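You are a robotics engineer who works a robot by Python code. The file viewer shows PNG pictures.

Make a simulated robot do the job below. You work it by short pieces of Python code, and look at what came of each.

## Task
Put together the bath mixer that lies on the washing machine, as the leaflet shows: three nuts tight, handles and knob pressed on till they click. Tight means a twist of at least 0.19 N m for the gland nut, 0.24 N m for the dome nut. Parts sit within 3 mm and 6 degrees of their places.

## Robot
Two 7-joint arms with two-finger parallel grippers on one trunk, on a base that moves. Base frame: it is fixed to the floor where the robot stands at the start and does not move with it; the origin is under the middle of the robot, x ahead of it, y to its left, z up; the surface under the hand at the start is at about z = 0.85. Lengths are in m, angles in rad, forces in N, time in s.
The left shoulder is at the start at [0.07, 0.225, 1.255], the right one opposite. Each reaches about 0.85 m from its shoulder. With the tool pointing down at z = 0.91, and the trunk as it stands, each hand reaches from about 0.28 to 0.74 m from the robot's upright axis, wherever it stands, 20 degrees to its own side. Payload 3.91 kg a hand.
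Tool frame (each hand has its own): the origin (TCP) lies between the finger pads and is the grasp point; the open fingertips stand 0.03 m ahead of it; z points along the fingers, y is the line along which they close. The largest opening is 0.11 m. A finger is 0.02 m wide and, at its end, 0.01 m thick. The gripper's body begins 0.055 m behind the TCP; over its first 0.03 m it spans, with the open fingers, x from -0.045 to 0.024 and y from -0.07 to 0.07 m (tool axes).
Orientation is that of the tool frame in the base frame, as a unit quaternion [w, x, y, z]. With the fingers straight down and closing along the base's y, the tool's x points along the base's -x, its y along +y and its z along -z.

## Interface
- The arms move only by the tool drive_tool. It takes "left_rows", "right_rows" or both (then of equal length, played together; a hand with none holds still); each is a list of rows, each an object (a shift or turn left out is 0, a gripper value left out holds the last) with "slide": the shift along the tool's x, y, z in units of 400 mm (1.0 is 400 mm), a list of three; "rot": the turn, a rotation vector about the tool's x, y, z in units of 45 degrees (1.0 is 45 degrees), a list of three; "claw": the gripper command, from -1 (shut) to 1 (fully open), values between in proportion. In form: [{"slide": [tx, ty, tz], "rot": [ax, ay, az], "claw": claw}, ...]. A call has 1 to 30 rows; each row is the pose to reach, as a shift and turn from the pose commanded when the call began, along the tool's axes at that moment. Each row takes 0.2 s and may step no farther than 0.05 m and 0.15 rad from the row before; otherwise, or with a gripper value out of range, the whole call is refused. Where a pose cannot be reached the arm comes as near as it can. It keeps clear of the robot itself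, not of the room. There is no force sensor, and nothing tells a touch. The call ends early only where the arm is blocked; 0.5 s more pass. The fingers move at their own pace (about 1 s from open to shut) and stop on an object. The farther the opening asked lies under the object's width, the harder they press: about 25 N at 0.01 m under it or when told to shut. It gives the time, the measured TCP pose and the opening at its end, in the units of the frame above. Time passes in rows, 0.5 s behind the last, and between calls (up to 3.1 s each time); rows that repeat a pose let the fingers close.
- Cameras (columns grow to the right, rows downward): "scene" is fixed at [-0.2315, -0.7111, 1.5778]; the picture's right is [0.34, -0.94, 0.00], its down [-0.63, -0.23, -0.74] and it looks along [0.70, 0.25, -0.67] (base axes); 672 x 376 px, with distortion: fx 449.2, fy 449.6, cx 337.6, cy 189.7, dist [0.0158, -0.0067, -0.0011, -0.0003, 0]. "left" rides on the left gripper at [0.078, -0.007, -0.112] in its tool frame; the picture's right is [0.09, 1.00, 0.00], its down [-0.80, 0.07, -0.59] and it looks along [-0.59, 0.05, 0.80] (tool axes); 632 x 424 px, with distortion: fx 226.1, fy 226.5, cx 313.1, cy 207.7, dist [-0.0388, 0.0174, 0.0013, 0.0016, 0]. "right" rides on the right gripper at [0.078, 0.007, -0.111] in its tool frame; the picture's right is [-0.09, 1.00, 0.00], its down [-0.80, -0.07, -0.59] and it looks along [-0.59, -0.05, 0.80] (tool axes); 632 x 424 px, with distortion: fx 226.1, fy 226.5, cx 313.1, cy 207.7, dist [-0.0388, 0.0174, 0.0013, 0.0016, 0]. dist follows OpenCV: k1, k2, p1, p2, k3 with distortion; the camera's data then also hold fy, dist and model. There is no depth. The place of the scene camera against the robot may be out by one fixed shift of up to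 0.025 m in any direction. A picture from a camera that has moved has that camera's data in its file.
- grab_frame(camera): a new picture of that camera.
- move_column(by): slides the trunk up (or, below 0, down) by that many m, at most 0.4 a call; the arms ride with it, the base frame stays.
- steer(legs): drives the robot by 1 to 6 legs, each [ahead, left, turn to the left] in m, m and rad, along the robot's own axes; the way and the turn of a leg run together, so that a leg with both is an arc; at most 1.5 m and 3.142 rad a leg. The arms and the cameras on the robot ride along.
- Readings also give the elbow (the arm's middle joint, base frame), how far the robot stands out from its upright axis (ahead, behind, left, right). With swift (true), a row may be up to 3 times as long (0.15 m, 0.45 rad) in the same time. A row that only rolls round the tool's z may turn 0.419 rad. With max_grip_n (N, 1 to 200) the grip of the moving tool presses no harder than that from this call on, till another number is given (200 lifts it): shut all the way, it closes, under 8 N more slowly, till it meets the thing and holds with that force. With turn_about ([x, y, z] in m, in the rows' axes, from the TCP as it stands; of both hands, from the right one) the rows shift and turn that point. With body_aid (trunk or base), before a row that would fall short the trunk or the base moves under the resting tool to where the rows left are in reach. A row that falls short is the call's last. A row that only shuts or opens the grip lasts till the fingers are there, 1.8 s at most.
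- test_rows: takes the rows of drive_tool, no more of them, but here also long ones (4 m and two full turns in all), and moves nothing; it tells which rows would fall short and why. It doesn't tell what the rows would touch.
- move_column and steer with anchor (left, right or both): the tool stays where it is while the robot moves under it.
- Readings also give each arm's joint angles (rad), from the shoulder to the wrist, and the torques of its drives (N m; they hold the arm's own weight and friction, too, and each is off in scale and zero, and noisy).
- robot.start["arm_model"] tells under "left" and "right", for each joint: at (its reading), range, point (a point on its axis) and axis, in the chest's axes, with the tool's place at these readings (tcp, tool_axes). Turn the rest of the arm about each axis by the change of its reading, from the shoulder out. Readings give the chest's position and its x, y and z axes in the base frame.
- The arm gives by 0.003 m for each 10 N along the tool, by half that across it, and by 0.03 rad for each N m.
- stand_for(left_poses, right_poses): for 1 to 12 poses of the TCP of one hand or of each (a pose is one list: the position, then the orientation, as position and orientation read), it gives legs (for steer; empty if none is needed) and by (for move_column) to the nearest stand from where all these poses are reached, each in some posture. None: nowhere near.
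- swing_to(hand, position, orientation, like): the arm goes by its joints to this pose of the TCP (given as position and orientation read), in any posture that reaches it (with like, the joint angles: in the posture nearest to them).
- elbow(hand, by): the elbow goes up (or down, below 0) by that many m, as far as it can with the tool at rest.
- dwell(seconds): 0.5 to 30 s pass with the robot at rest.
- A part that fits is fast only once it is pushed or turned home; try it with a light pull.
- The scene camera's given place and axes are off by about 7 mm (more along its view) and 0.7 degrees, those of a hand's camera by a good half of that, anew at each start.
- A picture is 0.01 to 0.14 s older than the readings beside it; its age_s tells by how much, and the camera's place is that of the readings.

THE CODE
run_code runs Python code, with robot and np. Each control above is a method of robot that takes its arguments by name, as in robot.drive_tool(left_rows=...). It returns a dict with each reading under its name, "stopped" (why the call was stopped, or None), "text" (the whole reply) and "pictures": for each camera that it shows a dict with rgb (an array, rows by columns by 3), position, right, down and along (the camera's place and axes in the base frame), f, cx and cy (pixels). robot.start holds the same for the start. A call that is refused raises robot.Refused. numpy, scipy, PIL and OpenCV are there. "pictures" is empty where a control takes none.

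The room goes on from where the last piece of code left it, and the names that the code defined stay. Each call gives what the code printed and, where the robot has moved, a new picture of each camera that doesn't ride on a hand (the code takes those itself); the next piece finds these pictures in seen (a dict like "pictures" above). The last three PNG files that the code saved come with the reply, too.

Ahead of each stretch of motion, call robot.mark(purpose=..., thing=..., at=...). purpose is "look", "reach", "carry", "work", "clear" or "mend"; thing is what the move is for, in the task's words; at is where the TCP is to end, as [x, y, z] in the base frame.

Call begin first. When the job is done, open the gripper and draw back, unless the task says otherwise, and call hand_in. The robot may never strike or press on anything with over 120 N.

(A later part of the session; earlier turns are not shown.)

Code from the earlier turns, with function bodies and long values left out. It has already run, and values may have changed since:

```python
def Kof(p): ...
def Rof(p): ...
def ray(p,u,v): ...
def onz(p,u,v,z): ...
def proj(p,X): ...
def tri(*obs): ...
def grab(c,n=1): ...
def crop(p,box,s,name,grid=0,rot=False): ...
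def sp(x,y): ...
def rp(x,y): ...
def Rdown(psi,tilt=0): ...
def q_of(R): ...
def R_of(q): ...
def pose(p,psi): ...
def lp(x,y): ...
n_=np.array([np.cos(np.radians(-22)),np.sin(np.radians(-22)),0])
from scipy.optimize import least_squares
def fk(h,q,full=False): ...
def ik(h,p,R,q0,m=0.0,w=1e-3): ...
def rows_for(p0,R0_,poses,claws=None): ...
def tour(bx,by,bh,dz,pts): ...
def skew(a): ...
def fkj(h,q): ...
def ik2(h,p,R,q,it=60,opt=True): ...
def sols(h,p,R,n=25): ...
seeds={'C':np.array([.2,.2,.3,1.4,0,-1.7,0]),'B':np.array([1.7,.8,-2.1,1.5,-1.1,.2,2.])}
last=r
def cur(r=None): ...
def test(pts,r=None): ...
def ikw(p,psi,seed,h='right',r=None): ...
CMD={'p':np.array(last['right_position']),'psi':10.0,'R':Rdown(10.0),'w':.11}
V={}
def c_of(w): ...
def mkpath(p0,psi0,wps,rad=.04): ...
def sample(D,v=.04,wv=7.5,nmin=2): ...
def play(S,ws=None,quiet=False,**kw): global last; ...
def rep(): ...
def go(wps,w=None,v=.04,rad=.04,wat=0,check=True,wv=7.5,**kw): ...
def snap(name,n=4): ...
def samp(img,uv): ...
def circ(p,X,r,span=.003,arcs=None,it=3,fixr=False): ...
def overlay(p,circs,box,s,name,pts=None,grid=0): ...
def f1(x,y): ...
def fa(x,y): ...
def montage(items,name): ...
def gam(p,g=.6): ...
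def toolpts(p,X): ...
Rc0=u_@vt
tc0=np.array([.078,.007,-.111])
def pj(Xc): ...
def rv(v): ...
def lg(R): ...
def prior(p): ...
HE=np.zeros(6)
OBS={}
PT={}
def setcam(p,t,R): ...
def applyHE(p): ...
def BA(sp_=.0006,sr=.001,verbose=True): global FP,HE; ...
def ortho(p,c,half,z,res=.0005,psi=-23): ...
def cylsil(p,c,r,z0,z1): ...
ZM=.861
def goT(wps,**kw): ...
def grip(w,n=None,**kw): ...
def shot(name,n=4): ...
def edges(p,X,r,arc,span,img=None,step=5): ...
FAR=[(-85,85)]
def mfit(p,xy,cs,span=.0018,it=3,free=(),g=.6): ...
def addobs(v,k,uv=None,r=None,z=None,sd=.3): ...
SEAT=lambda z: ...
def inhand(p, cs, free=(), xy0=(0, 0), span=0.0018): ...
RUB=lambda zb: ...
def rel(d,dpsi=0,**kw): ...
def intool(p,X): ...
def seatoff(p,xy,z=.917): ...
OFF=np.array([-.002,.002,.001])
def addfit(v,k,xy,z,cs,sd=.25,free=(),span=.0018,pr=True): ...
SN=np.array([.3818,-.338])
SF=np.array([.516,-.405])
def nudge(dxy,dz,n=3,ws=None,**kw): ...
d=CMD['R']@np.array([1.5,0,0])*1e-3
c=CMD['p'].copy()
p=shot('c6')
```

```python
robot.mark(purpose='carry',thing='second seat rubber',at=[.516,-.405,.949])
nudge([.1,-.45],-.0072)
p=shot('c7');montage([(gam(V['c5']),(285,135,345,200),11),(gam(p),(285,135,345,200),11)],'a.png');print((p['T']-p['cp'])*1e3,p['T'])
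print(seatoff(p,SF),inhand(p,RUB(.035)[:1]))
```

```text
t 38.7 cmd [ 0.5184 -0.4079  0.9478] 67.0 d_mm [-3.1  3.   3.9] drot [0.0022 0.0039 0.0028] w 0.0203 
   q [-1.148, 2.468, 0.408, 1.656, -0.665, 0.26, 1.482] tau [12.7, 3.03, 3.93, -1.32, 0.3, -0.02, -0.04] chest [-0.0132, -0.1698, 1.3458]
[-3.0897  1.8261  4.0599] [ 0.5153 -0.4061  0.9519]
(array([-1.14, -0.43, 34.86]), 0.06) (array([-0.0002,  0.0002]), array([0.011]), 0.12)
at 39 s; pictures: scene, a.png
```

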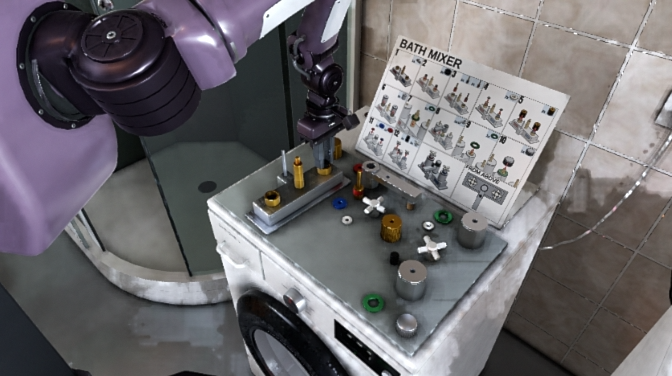

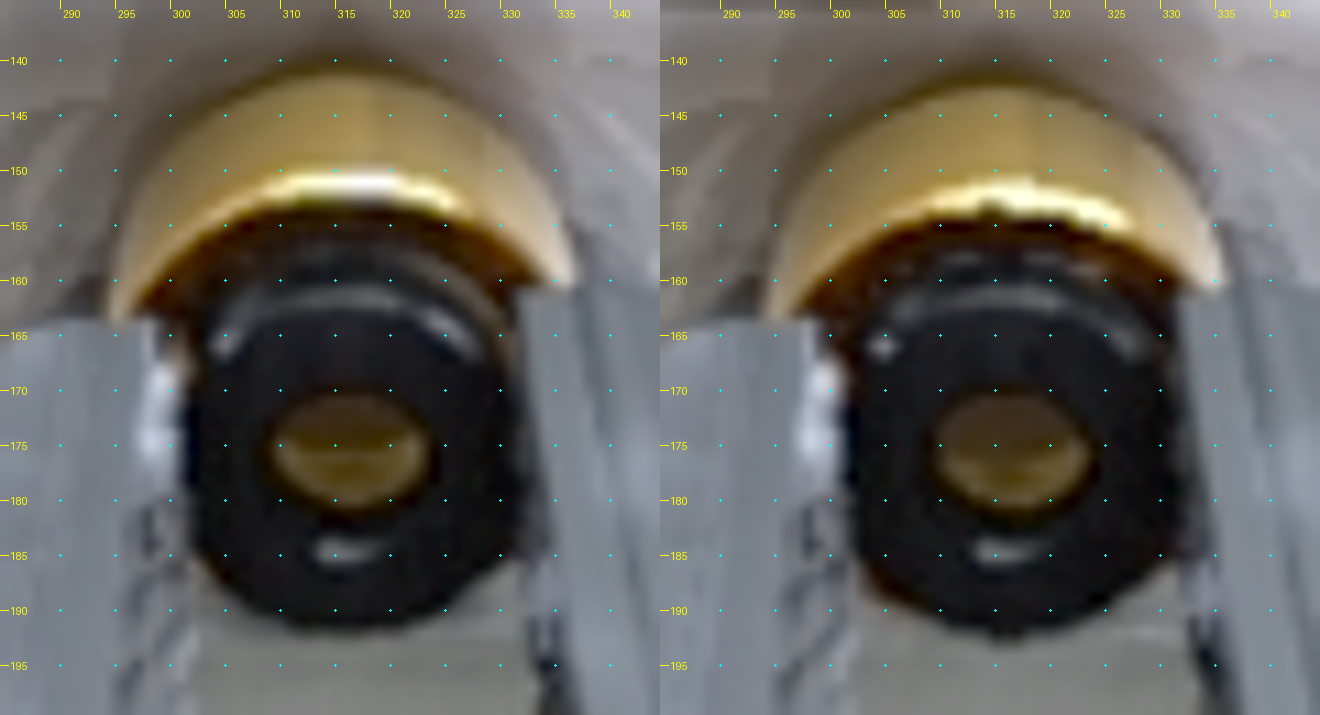

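```python
th=np.linspace(0,2*np.pi,48)
overlay(gam(V['c7'],.5),[([*SN,.917],.012),([*SN,.910],.011)],(470,130,560,200),12,'a.png')
overlay(gam(V['b7'],.5),[([*SN,.917],.012),([*SN,.910],.011)],(290,108,340,158),16,'b.png')
L2=grab('left',6);S2=grab('scene',6)
montage([(gam(L2),(110,10,210,90),8),(gam(S2),(255,130,345,210),8)],'c.png')
```

```text
at 39 s; pictures: a.png, b.png, c.png
```

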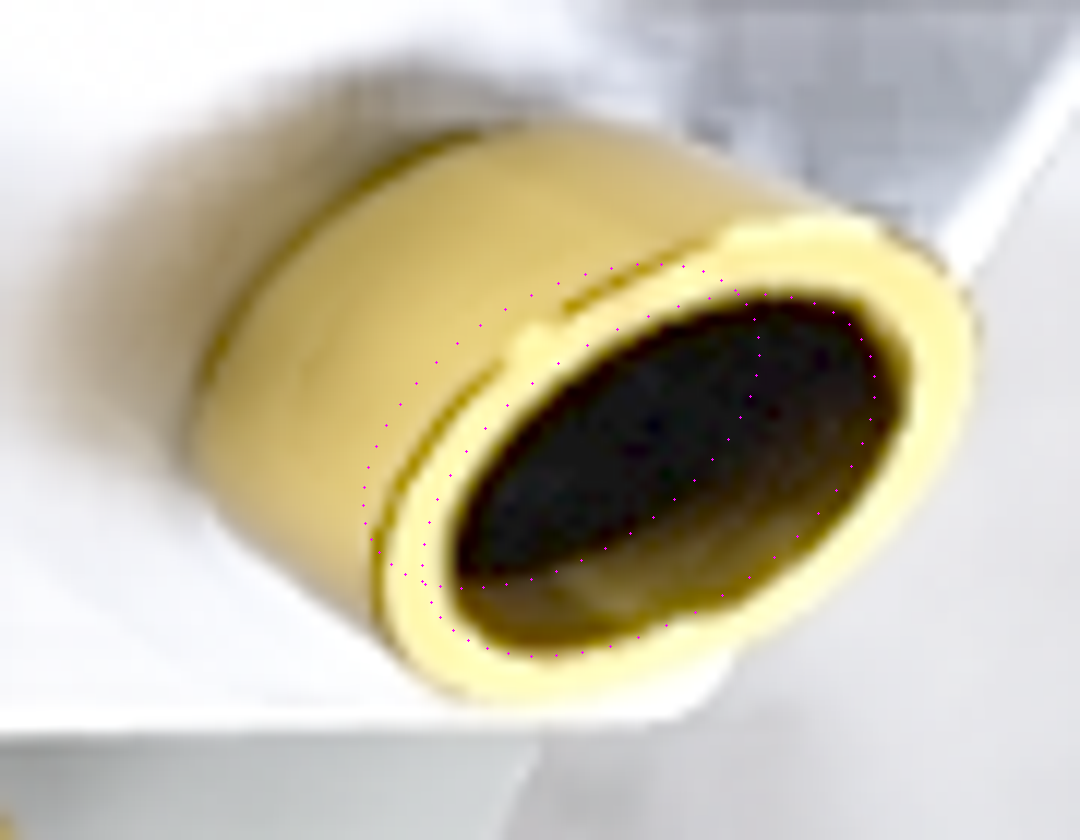

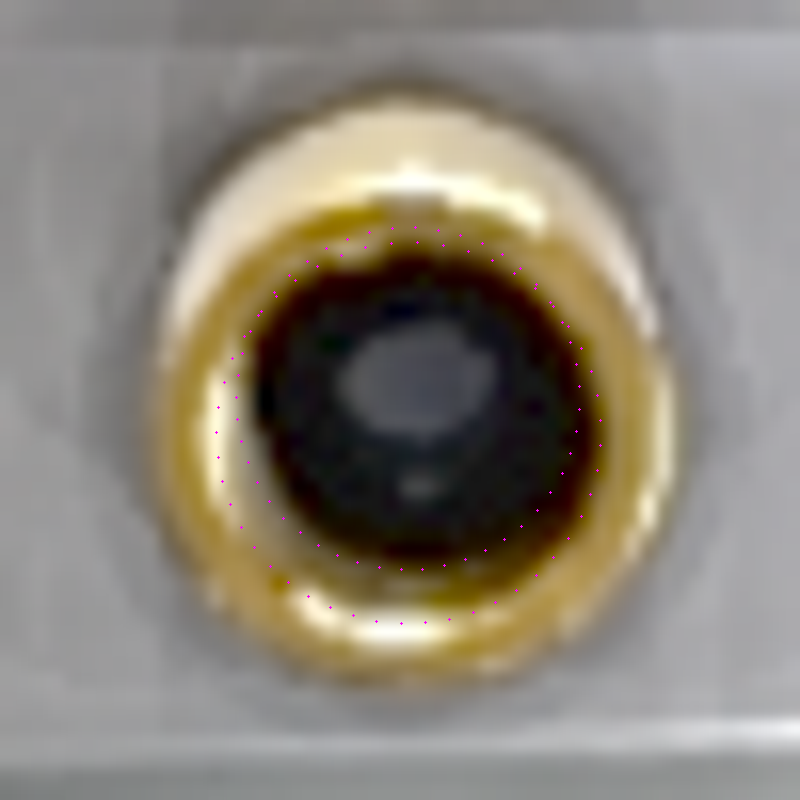

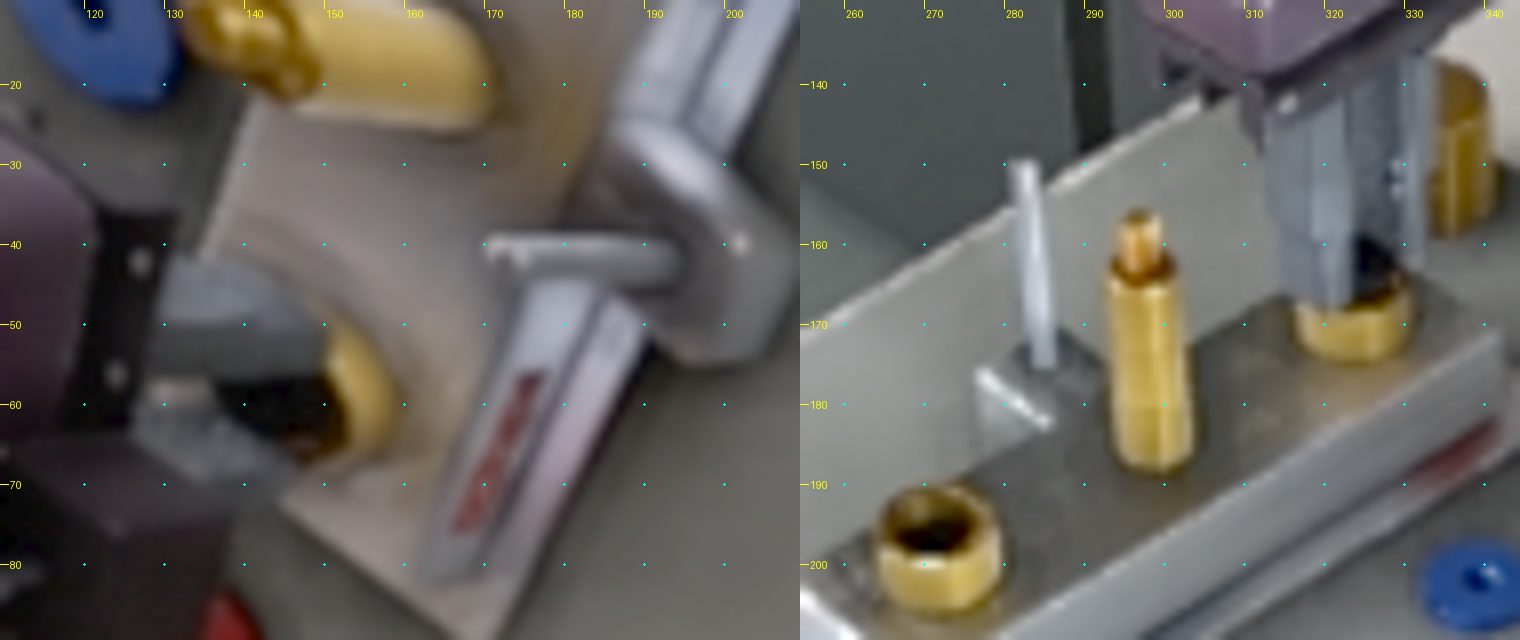

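```python
FEAT={'footN':[(.0161,0,[(115,245)])],'footF':[(.0161,0,[(115,245)])],'footP':[(.0102,0,[(110,250)])],'red':[(.0157,0,[(-80,80)])],'blue':[(.0157,0,[(-80,80)])],'posttop':[(.0042,0,[(-80,80)])],'seatN':[(.016,0,FAR)],'seatF':[(.016,0,FAR)]}
def resect(p,names,verbose=False,sp_=.0008,sr=.0012):
    t,R=prior(p);setcam(p,t,R);Rc=rv(HE[3:])@Rc0;tc=tc0+HE[:3]
    for it in range(2):
        X=[];U=[];nm=[]
        for k in names:
            u=proj(p,PT[k])[0]
            if not(15<u[0]<617 and 12<u[1]<232): continue
            s,_,e=mfit(p,PT[k],[(r,PT[k][2]+z,a) for r,z,a in FEAT[k]])
            if e<.3: X.append(PT[k]);U.append(proj(p,[*s,PT[k][2]])[0]);nm.append(k)
        X=np.array(X);U=np.array(U)
        f=lambda x:np.r_[x[:3]/sp_,x[3:]/sr,((pj(((X-t-x[:3])@(rv(x[3:])@R)-tc)@Rc)-U)/.3).ravel()]
        s=least_squares(f,np.zeros(6),x_scale=.001,loss='soft_l1',f_scale=2);setcam(p,t+s.x[:3],rv(s.x[3:])@R)
    if verbose: print('resect',(s.x*1e3).round(1),dict(zip(nm,(s.fun[6:]*.3).reshape(-1,2).round(1).tolist())))
    return p
for v in ['b3','b4','b5','b6','c2','c3','c4','c5','c6','c7']:
    p=resect(V[v],['footN','footF','footP','red','blue','posttop','seatF' if v[0]=='b' else 'seatN'],True)
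    print('   ',v,p['T'],'T-cmd',((p['T']-p['cp'])*1e3).round(1),seatoff(p,SN if v[0]=='b' else SF))
```

```text
resect [-0.5  0.3  0.   1.   0.7 -0.4] {'footN': [-0.0, 0.2], 'footF': [0.1, 0.0], 'footP': [0.0, -0.0], 'red': [-0.0, 0.3], 'blue': [0.4, -0.3], 'posttop': [-0.2, 0.0], 'seatF': [0.0, -0.1]}
    b3 [ 0.3816 -0.338   0.9638] T-cmd [-2.2  2.2  1.6] (array([-0.55, -0.52, 46.78]), 0.04)
resect [-0.2 -0.9  0.3 -0.2 -0.2 -0.8] {'footN': [-0.1, 0.1], 'footF': [0.0, 0.2], 'footP': [-0.2, 0.0], 'red': [-0.1, 0.1], 'blue': [0.2, -0.2], 'seatF': [0.1, -0.2]}
    b4 [ 0.3817 -0.3369  0.951 ] T-cmd [-2.7  2.8  4.2] (array([ 0.55, -0.72, 33.96]), 0.04)
resect [-0.4  0.4 -0.3 -0.2 -0.3 -0.8] {'footN': [-0.1, 0.0], 'footF': [0.0, 0.2], 'footP': [-0.2, 0.0], 'red': [-0.3, -0.0], 'blue': [0.3, -0.2], 'seatF': [0.3, -0.1]}
    b5 [ 0.3826 -0.3379  0.9482] T-cmd [-2.7  2.2  1.5] (array([-0.13,  0.54, 31.25]), 0.08)
resect [-0.4  0.1 -0.8  0.2  0.4 -1.4] {'footN': [-0.1, 0.1], 'footF': [-0.1, 0.2], 'footP': [-0.2, 0.1], 'red': [-0.1, -0.1], 'blue': [0.3, -0.2], 'seatF': [0.3, -0.2]}
    b6 [ 0.3824 -0.3378  0.948 ] T-cmd [-2.3  2.1  2.2] (array([-0.02,  0.45, 30.97]), 0.06)
resect [-0.3 -0.4 -0.3 -0.1 -0.4 -0.8] {'footN': [-0.2, 1.1], 'footF': [-0.0, -0.2], 'footP': [-0.0, -0.1], 'red': [-0.0, -0.2], 'blue': [0.0, 0.1], 'posttop': [0.2, 0.1], 'seatN': [0.0, -0.7]}
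    c2 [ 0.515  -0.4053  0.9597] T-cmd [-2.5  1.7  0.7] (array([-1.11, -1.26, 42.66]), 0.08)
resect [-0.1  0.1 -0.2  1.  -2.1 -0.1] {'footN': [-0.1, 0.1], 'footF': [-0.2, 0.4], 'footP': [-0.1, 0.6], 'red': [-0.3, -0.4], 'blue': [0.1, 0.6], 'posttop': [0.3, -1.2], 'seatN': [0.2, -0.2]}
    c3 [ 0.5169 -0.4052  0.9515] T-cmd [-2.5  0.8  2.7] (array([ 0.24,  0.84, 34.5 ]), 0.04)
resect [ 0.  -0.3 -0.5  0.5  1.1  0.1] {'footF': [0.1, 0.3], 'footP': [0.1, 0.6], 'red': [-0.5, -0.1], 'blue': [0.6, 0.1], 'posttop': [-2.5, -0.4], 'seatN': [0.8, -0.3]}
    c4 [ 0.5166 -0.4048  0.9506] T-cmd [-2.   1.5  2.6] (array([ 0.47,  0.08, 33.64]), 0.06)
resect [-0.1 -0.  -0.3  0.4  1.1  1.5] {'footN': [0.4, -0.4], 'footF': [0.1, 0.3], 'footP': [0.3, 0.4], 'red': [-0.4, -0.0], 'blue': [0.3, 0.3], 'posttop': [-3.3, -0.2], 'seatN': [0.3, -0.3]}
    c5 [ 0.5165 -0.405   0.9505] T-cmd [-1.6  2.6  2.5] (array([ 0.17,  0.05, 33.54]), 0.08)
resect [-0.3  1.2 -0.7 -0.6  0.2  0.3] {'footN': [-0.2, -0.6], 'footF': [0.0, -0.1], 'footP': [-0.1, 0.1], 'red': [0.2, -0.4], 'blue': [0.1, 0.4], 'posttop': [0.0, 1.5], 'seatN': [0.0, -0.7]}
    c6 [ 0.5149 -0.4047  0.9561] T-cmd [-3.2  2.9  1.1] (array([-0.61, -1.6 , 39.08]), 0.06)
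resect [-0.2  0.4 -0.5  0.7 -4.9  0.9] {'footN': [-0.2, -0.1], 'footF': [-0.5, 0.3], 'footP': [-0.8, 0.7], 'red': [0.2, -0.2], 'blue': [-0.1, 0.4], 'posttop': [1.8, -0.4], 'seatN': [0.1, -0.3]}
    c7 [ 0.5151 -0.4057  0.9513] T-cmd [-3.3  2.2  3.5] (array([-0.99, -0.5 , 34.35]), 0.07)
at 39 s; pictures: none, as the robot has not moved
```

```python
def wig(pts,ws=None,**kw):
    c=CMD['p'].copy();R=CMD['R'].copy()
    return play(np.array([[*(c+R@np.array([x,y,0])*1e-3+[0,0,z*1e-3]),CMD['psi']] for x,y,z in pts]),ws,**kw)
wig([(0,-.5,1.8),(0,-1.1,1.8),(0,-1.1,1.5),(0,-.8,.5),(0,-.6,0)])
FS=['footN','footF','footP','red','blue','seatN']
p=resect(shot('c8'),FS);montage([(gam(V['c7']),(285,135,345,200),11),(gam(p),(285,135,345,200),11)],'a.png');print((p['T']-p['cp'])*1e3,p['T'])
print(seatoff(p,SF),inhand(p,RUB(.035)[:1]))
```

```text
t 39.8 cmd [ 0.519  -0.4081  0.9478] 67.0 d_mm [-2.3  2.9  1.4] drot [0.0022 0.0039 0.0028] w 0.0203 
   q [-1.154, 2.468, 0.408, 1.655, -0.661, 0.257, 1.482] tau [16.24, 3.02, 4.99, -1.95, 0.05, -0.06, -0.02] chest [-0.0122, -0.1689, 1.3459]
[-2.5973  2.4801  1.1169] [ 0.5164 -0.4056  0.9489]
(array([-0.71,  0.23, 31.92]), 0.07) (array([-0.0003,  0.0002]), array([0.011]), 0.12)
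at 40 s; pictures: scene, a.png
```

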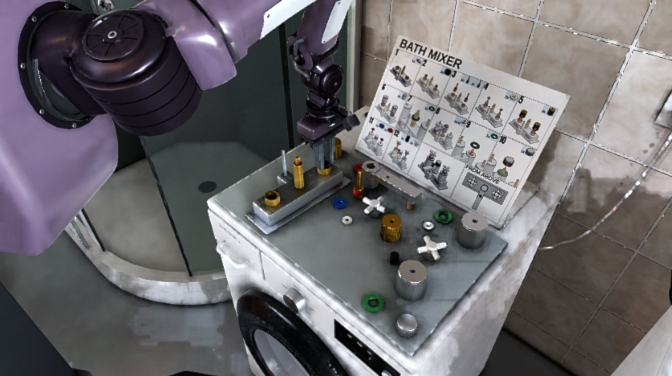

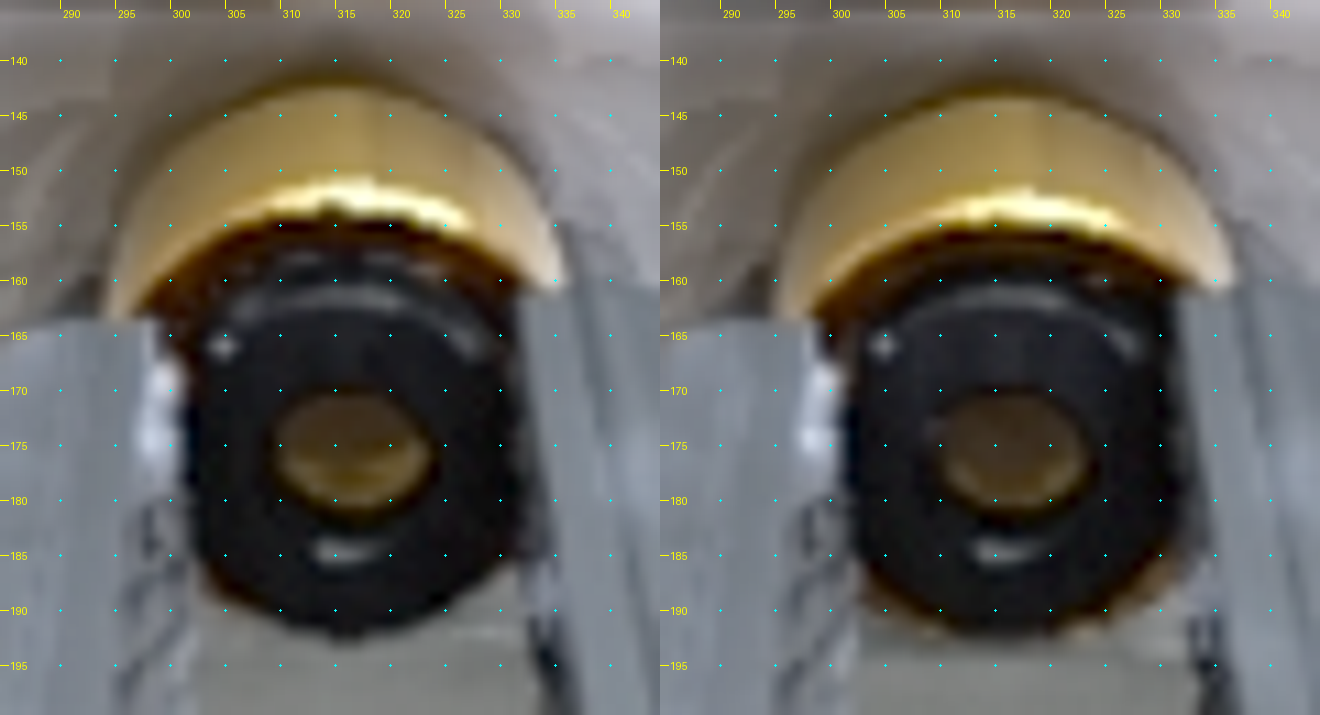

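```python
robot.mark(purpose='clear',thing='second seat rubber',at=[.516,-.405,1.03])
c=CMD['p'].copy()
play(np.array([[*c,67]]*3),[.034]*3,quiet=True)
go([[c[0],c[1],1.03,67]])
p=resect(shot('c9'),FS);crop(gam(p),(275,100,355,170),11,'a.png',grid=10);crop(p,(0,0,632,300),2.4,'b.png',grid=20);print((p['T']-p['cp'])*1e3,p['T'])
montage([(V['b1'],(125,60,200,110),9),(V['b2'],(45,10,150,60),8)],'c.png')
```

```text
t 42.6 cmd [ 0.519  -0.4081  1.03  ] 67.0 d_mm [-1.7  2.2  0.4] drot [0.0022 0.0039 0.0028] w 0.0345 
   q [-0.925, 2.398, 0.435, 1.761, -0.841, 0.337, 1.449] tau [15.31, 5.17, 5.8, -2.47, -0.06, 0.08, 0.0] chest [-0.0112, -0.1694, 1.346]
[-2.5464  1.675   1.3054] [ 0.5164 -0.4064  1.0313]
at 43 s; pictures: scene, a.png, b.png, c.png
```

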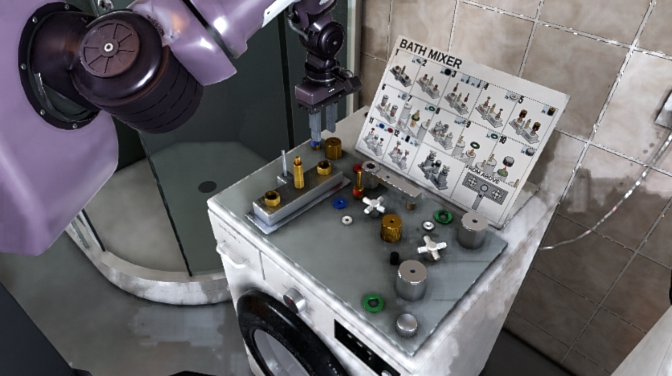

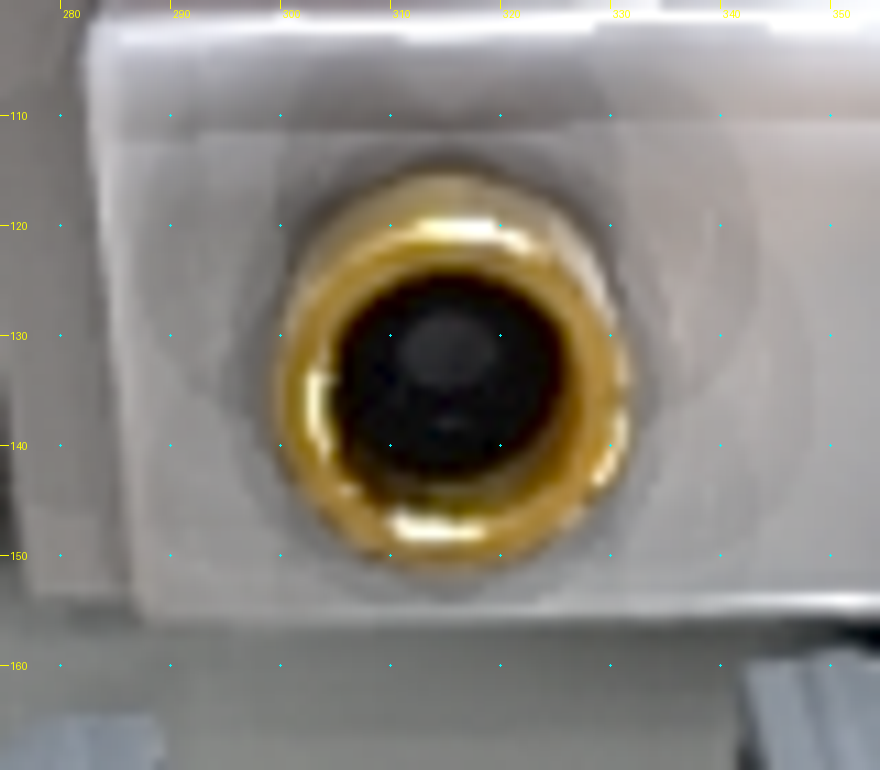

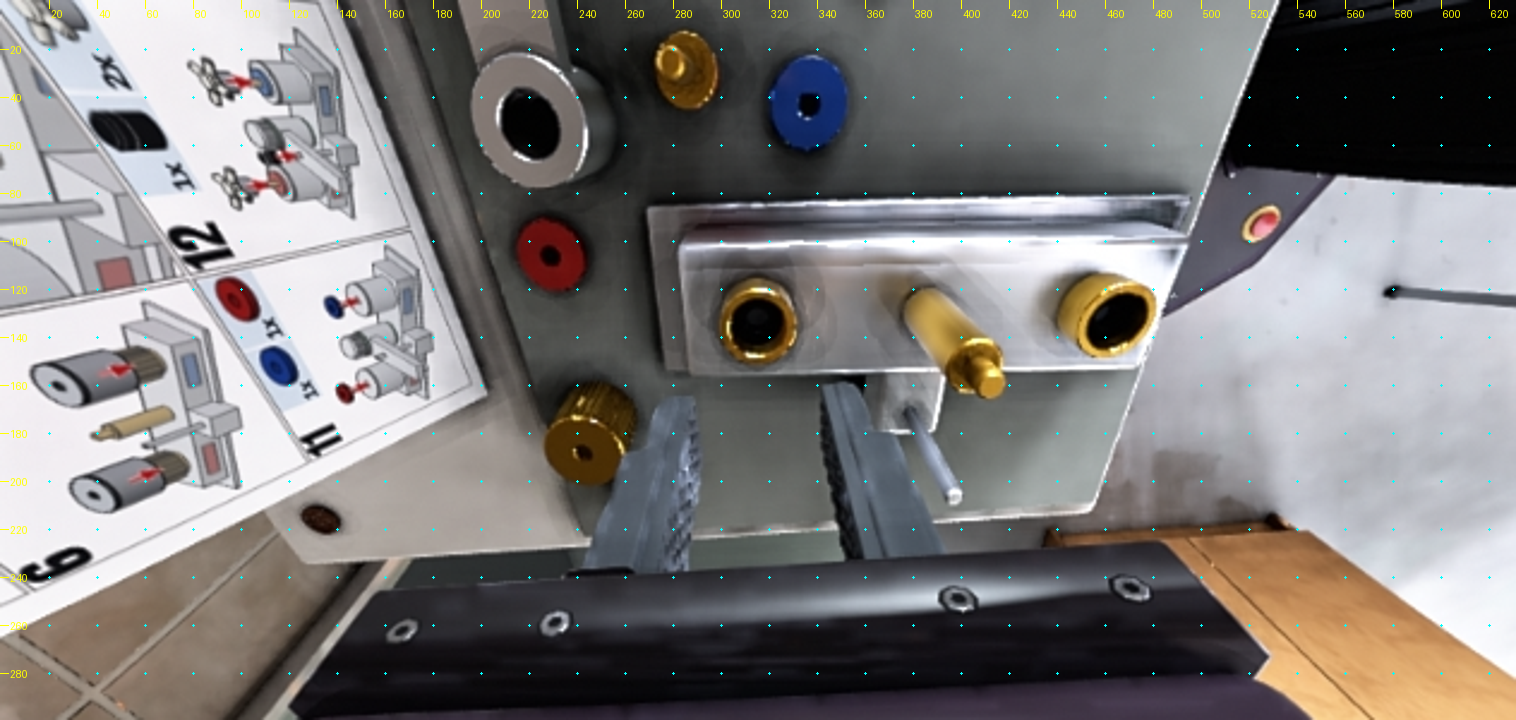

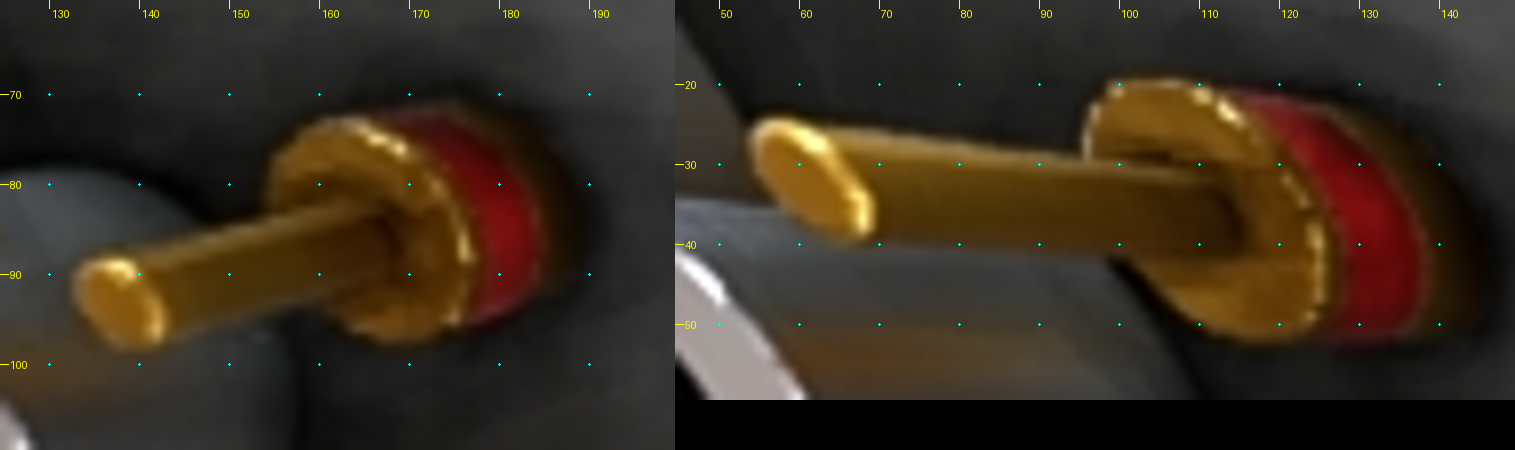

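```python
def wfk(q,r=None):
    r=r or last;C=np.array(r['chest axes']).T;c=np.array(r['chest position']);T,A,J,P=fkj('right',np.array(q));return C@T+c,C@A,P@C.T+c
qa=np.array(last['right_joint angles'])
for pe in [[.4995,-.495,1.03],[.4995,-.495,1.06]]:
    qb,e,el=ikw(pe,67,seeds['B']);print(pe,qb.round(2),e)
    for u in np.linspace(0,1,9):
        T,A,P=wfk(qa+(qb-qa)*u);print('  ',T.round(3),'n',round(T@n_,3),'axis',A[:,2].round(2),'elbow',P[3].round(2))
SR=PT['stemRtop']
for z in [.885,.888,.891,.894]:
    print(z,[mfit(V[v],SR,[(.011,z,[(-100,-35),(35,100)])],free=(0,)) for v in ['b1','b2','c9']])
print(tri((V['b1'],165.3,85),(V['b2'],111,35.7),(V['c9'],*fa(687,70))))
```

```text
[0.4995, -0.495, 1.03] [ 1.9   1.21 -2.16  1.67 -1.28  0.08  1.02] 2.5438405243138006e-16
   [ 0.515 -0.404  1.035] n 0.629 axis [ 0.  0. -1.] elbow [ 0.32 -0.54  1.47]
   [ 0.524 -0.541  1.091] n 0.688 axis [ 0.11 -0.1  -0.99] elbow [ 0.25 -0.58  1.5 ]
   [ 0.489 -0.632  1.106] n 0.69 axis [ 0.14 -0.11 -0.98] elbow [ 0.19 -0.62  1.49]
   [ 0.448 -0.665  1.08 ] n 0.665 axis [ 0.13 -0.04 -0.99] elbow [ 0.15 -0.65  1.45]
   [ 0.427 -0.645  1.035] n 0.638 axis [ 0.1   0.08 -0.99] elbow [ 0.13 -0.67  1.4 ]
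   [ 0.43  -0.592  0.998] n 0.62 axis [ 0.06  0.19 -0.98] elbow [ 0.15 -0.67  1.36]
   [ 0.447 -0.534  0.984] n 0.614 axis [ 0.01  0.22 -0.97] elbow [ 0.18 -0.66  1.33]
   [ 0.471 -0.496  0.995] n 0.622 axis [-0.02  0.16 -0.99] elbow [ 0.22 -0.65  1.34]
   [ 0.499 -0.495  1.03 ] n 0.649 axis [ 0. -0. -1.] elbow [ 0.26 -0.63  1.37]
[0.4995, -0.495, 1.06] [ 2.03  1.21 -2.22  1.7  -1.33  0.13  1.03] 1.3597399555105182e-16
   [ 0.515 -0.404  1.035] n 0.629 axis [ 0.  0. -1.] elbow [ 0.32 -0.54  1.47]
   [ 0.523 -0.542  1.095] n 0.688 axis [ 0.11 -0.1  -0.99] elbow [ 0.25 -0.58  1.5 ]
   [ 0.486 -0.632  1.112] n 0.687 axis [ 0.14 -0.1  -0.99] elbow [ 0.18 -0.63  1.49]
   [ 0.446 -0.662  1.085] n 0.661 axis [ 0.13 -0.02 -0.99] elbow [ 0.14 -0.65  1.45]
   [ 0.427 -0.637  1.042] n 0.635 axis [ 0.1   0.11 -0.99] elbow [ 0.13 -0.67  1.4 ]
   [ 0.432 -0.581  1.01 ] n 0.618 axis [ 0.06  0.22 -0.97] elbow [ 0.14 -0.67  1.36]
   [ 0.45  -0.523  1.002] n 0.613 axis [ 0.    0.25 -0.97] elbow [ 0.18 -0.66  1.34]
   [ 0.473 -0.489  1.019] n 0.622 axis [-0.03  0.18 -0.98] elbow [ 0.22 -0.65  1.35]
   [ 0.499 -0.495  1.06 ] n 0.649 axis [ 0. -0. -1.] elbow [ 0.25 -0.63  1.39]
0.885 [(array([ 0.5028, -0.4957]), array([0.0116]), 0.06), (array([ 0.5032, -0.4968]), array([0.0115]), 0.08), (array([ 0.4993, -0.4953]), array([0.0117]), 0.08)]
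0.888 [(array([ 0.5014, -0.4952]), array([0.0114]), 0.1), (array([ 0.5015, -0.4957]), array([0.0113]), 0.06), (array([ 0.4991, -0.4951]), array([0.0115]), 0.08)]
0.891 [(array([ 0.4998, -0.4947]), array([0.0113]), 0.12), (array([ 0.4996, -0.4946]), array([0.0112]), 0.06), (array([ 0.4989, -0.4948]), array([0.0114]), 0.08)]
0.894 [(array([ 0.4981, -0.4943]), array([0.0111]), 0.12), (array([ 0.4977, -0.4935]), array([0.011]), 0.06), (array([ 0.4987, -0.4946]), array([0.0112]), 0.08)]
(array([ 0.4988, -0.495 ,  0.8914]), [0.0004, 0.0003, 0.0001])
at 43 s; pictures: none, as the robot has not moved
```

```python
Xh,e=tri((V['c9'],*fa(531,122)),(V['c2'],*fa(424,128)),(V['b1'],*fa(256,256)),(V['b2'],*fa(80,135)),(V['R1'],*f1(720,978)));print('hub',Xh,e)
def totool(p,u,v,x):
    o,d=ray(p,u,v);o=p['R'].T@(o-p['T']);d=p['R'].T@d;return o+d*(x-o[0])/d[0]
print([totool(V['a2'],u,v,.0097).round(4) for u,v in [(342,160.5),(357,166),(362,178),(372,180),(385,208),(392,228)]])
pe=np.array([.4992,-.4949,1.06])-OFF;qb,e,el=ikw(pe,25,[2.03,1.21,-2.22,1.7,-1.33,.13,1.7]);print(qb)
robot.mark(purpose='reach',thing='red stem',at=[.4992,-.4949,.903])
r=robot.swing_to(hand='right',position=list(map(float,pe)),orientation=list(map(float,q_of(Rdown(25)))),like=list(map(float,qb)));last=r;print(r['text'])
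CMD.update(p=pe.copy(),psi=25.,R=Rdown(25));rep()
p=shot('d1');crop(p,(0,0,632,300),2.4,'a.png',grid=20)
```

```text
hub [ 0.5536 -0.5066  0.9135] [0.0004, 0.0002, 0.0002, 0.0003, 0.0006]
[array([0.0097, 0.0182, 0.0292]), array([0.0097, 0.0266, 0.0194]), array([0.0097, 0.027 , 0.0037]), array([0.0097, 0.032 , 0.0006]), array([ 0.0097,  0.0325, -0.0259]), array([ 0.0097,  0.0318, -0.0399])]
[ 2.0196  1.2077 -2.2164  1.6883 -1.3307  0.1277  1.7559]
time_s: 49.5
left_position: [0.4893, -0.0978, 1.2875]
left_orientation: [-0.001, -0.088, 0.996, 0.0]
left_width: 0.1101
left_joint angles: [2.293, -0.028, -2.004, 1.21, -1.457, 0.824, 2.691]
left_joint torques: [17.84, 2.47, 4.23, -6.53, -0.11, -0.04, -0.01]
left_elbow: [0.2409, 0.0788, 1.5374]
right_position: [0.5024, -0.4966, 1.0579]
right_orientation: [0.001, -0.216, 0.976, 0.0]
right_width: 0.0345
right_joint angles: [2.023, 1.215, -2.208, 1.703, -1.339, 0.12, 1.766]
right_joint torques: [12.09, -5.27, 8.29, -0.14, -0.01, -0.03, 0.02]
right_elbow: [0.2494, -0.63, 1.3888]
trunk travel left (down, up): [-0.84, 0.1]
robot x, y, heading: [-0.0186, -0.1643, 0.174]
stands out: [0.564, 0.265, 0.284, 0.575]
chest position: [-0.0124, -0.171, 1.3463]
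chest axes: [[0.9845, 0.1752, -0.0041], [-0.1752, 0.9845, 0.0022], [0.0044, -0.0014, 1.0]]
t 49.5 cmd [ 0.5012 -0.4969  1.059 ] 25.0 d_mm [ 1.2  0.3 -1.1] drot [ 0.0004 -0.002  -0.0007] w 0.0345 
   q [2.023, 1.215, -2.208, 1.703, -1.339, 0.12, 1.766] tau [12.09, -5.27, 8.29, -0.14, -0.01, -0.03, 0.02] chest [-0.0124, -0.171, 1.3463]
at 50 s; pictures: scene, a.png
```

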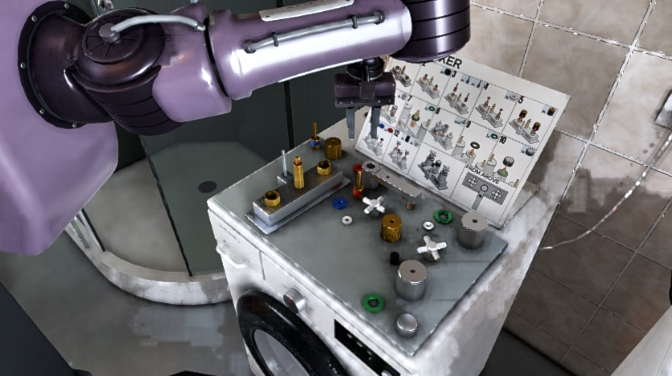

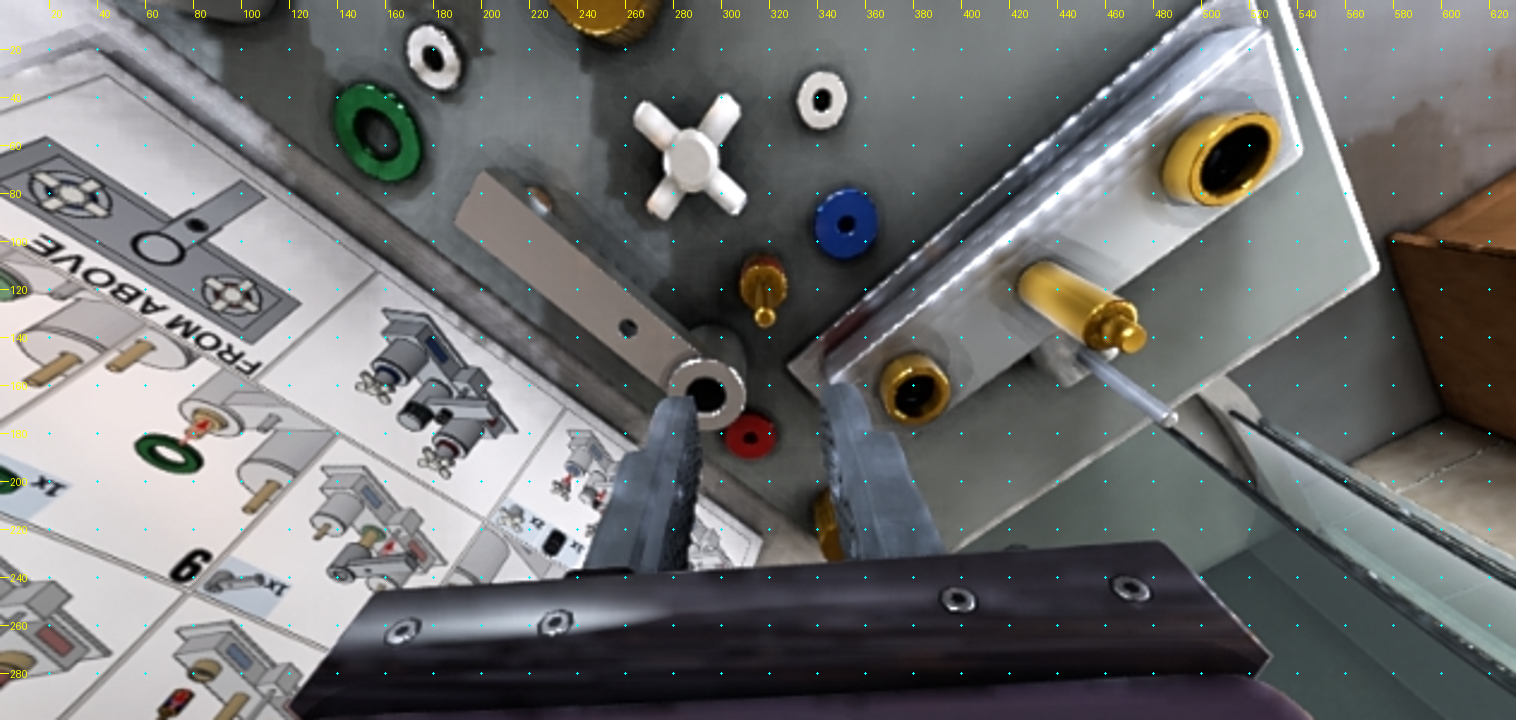

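```python
def addstd(v,names):
    for k in names:
        u=proj(V[v],PT[k])[0]
        if 15<u[0]<617 and 12<u[1]<232:
            s,_,e=mfit(V[v],PT[k],[(r,PT[k][2]+z,a) for r,z,a in FEAT[k]])
            if e<.25: OBS.setdefault(v,{})[k]=(*proj(V[v],[*s,PT[k][2]])[0],.3)
addstd('d1',['footN','footF','footP','red','blue','seatN','seatF']);addstd('c9',['footN','footF','footP','red','blue','seatN','seatF'])
for v,k,uv in [('d1','stemRtop',fa(765,318)),('d1','spouthole',fa(628,328)),('d1','crossB',fa(690,161)),('d1','pintop',fa(1171,419)),('c9','pintop',fa(954,497)),('d1','posttop',fa(1134,340)),('c9','posttop',fa(990,385)),('c9','stemRtop',fa(670,61)),('c9','glandB',fa(584,453))]: addobs(v,k,uv,sd=.6)
addobs('d1','washA',None,.011);addobs('d1','washB',None,.011);addobs('d1','greenB',None,.0195)
BA(verbose=False);print({k:PT[k] for k in ['pintop','washA','washB','greenB','spouthole','crossB','stemRtop','footN','footF','footP']})
p=V['d1'];OFF=p['T']-p['cp'];print(OFF,lg(p['R']@p['cR'].T))
print(test([[.4992,-.4949,.902,25],[.4992,-.4949,1.0,25],[.516,-.405,1.0,63.5],[.516,-.405,.95,63.5],[.516,-.405,1.05,63.5],[.64,-.335,1.0,63.5],[.64,-.335,.902,63.5],[.64,-.335,1.05,63.5],[.382,-.338,1.07,63.5],[.382,-.338,.95,63.5]]))
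goT([[.4992,-.4949,.902,25]],v=.035)
p=shot('d2');crop(gam(p),(255,120,375,240),8,'a.png',grid=10);print((p['T']-p['cp'])*1e3,p['T'])
s,rs,e=mfit(p,[.4992,-.4949],[(.0112,.892,[(-100,-45),(45,100)])]);print(s,e,intool(p,[*s,.88]))
```

```text
d1 washA [ 0.4187 -0.4955  0.8654] 0.0108 0.12
d1 washB [ 0.4626 -0.663   0.867 ] 0.0106 0.15
d1 greenB [ 0.5009 -0.6901  0.8646] 0.0197 0.32
HE [-0.004  -0.0024  0.0007  0.0007  0.0081 -0.0012] sd [0.0004 0.0003 0.0007 0.0014 0.0014 0.0012] FP [0.0007 0.0097 0.03  ] fing rms 0.63
{'pintop': array([ 0.4709, -0.3269,  0.9707]), 'washA': array([ 0.4179, -0.4957,  0.8645]), 'washB': array([ 0.4623, -0.6647,  0.8641]), 'greenB': array([ 0.4999, -0.6902,  0.8645]), 'spouthole': array([ 0.5347, -0.5518,  0.909 ]), 'crossB': array([ 0.4592, -0.5442,  0.891 ]), 'stemRtop': array([ 0.4994, -0.4948,  0.9367]), 'footN': array([ 0.3824, -0.3371,  0.8988]), 'footF': array([ 0.5161, -0.4049,  0.9007]), 'footP': array([ 0.449 , -0.3714,  0.8998])}
[ 0.0004 -0.0003 -0.0004] [ 0.0002 -0.0003 -0.0019]
every row is in reach
t 51.3 cmd [ 0.4988 -0.4946  0.9024] 25.0 d_mm [-1.7  1.7 -2. ] drot [ 0.002   0.0004 -0.0007] w 0.0345 
   q [1.55, 1.091, -2.162, 1.513, -0.958, 0.021, 1.745] tau [13.49, 0.44, 6.96, 0.44, -0.04, -0.07, 0.02] chest [-0.0123, -0.1711, 1.3464]
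[-1.4565  1.5696 -1.1331] [ 0.4974 -0.493   0.9012]
[ 0.4978 -0.494 ] 0.26 [ 0.     -0.0011  0.0212]
at 51 s; pictures: scene, a.png
```

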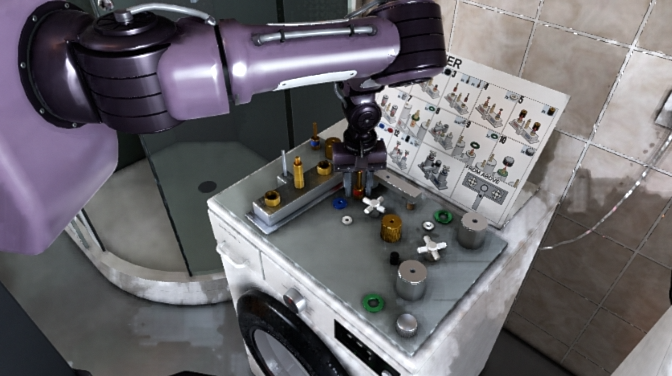

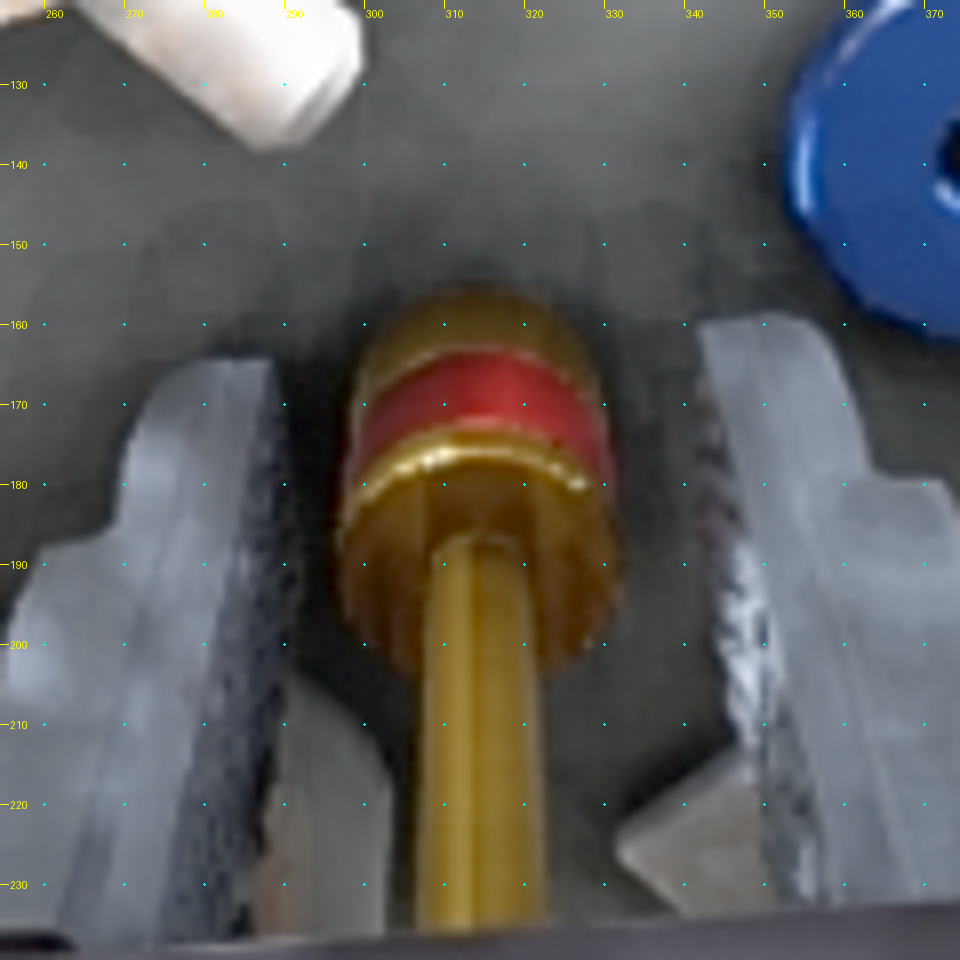

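```python
wig([(0,-.9,0)],[0],max_grip_n=20)
p=shot('d3');Tg=p['T'].copy();print(Tg,(V['d2']['T'][2]+Tg[2])/2-ZM)
OFF=np.array([-.0015,.0016,-.001]);PS=63.5
if .018<last['right_width']<.025:
    robot.mark(purpose='carry',thing='red stem',at=[.516,-.405,.951])
    goT([[.4985,-.494,.995,30],[*SF,.995,PS],[*SF,.964,PS]],rad=.03)
    p=resect(shot('d4'),FS);crop(gam(p),(265,120,365,240),9,'b.png',grid=10);crop(p,(0,0,632,300),2.4,'a.png',grid=20);print((p['T']-p['cp'])*1e3,p['T'])
    print(seatoff(p,SF),inhand(p,[(.0112,.0095,[(-100,-45),(45,100)])]),inhand(p,[(.011,.040,[(125,235)])]))
```

```text
t 52.2 cmd [ 0.4992 -0.4954  0.9024] 25.0 d_mm [-0.4  1.6 -1.2] drot [ 0.0015  0.0024 -0.0031] w 0.0213 
   q [1.55, 1.087, -2.161, 1.504, -0.962, 0.028, 1.742] tau [13.18, -0.07, 6.7, -0.17, -0.04, 0.08, -0.08] chest [-0.0125, -0.1708, 1.3465]
[ 0.4992 -0.4939  0.9022] 0.04073453229996682
t 54.7 cmd [ 0.5175 -0.4066  0.965 ] 63.5 d_mm [ 0.1  0.1 -0.1] drot [ 0.0038 -0.0023 -0.0027] w 0.0212 
   q [1.702, 0.949, -2.131, 1.618, -1.108, 0.052, 1.3] tau [15.12, -1.07, 7.56, -0.32, -0.09, 0.05, -0.05] chest [-0.0121, -0.1693, 1.3425]
[-0.4403 -0.4143 -0.0312] [ 0.5171 -0.407   0.965 ]
(array([-1.47,  1.8 , 47.97]), 0.07) (array([0.0018, 0.0005]), array([0.0112]), 0.24) (array([0.0011, 0.0005]), array([0.011]), 0.08)
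at 55 s; pictures: scene, b.png, a.png
```

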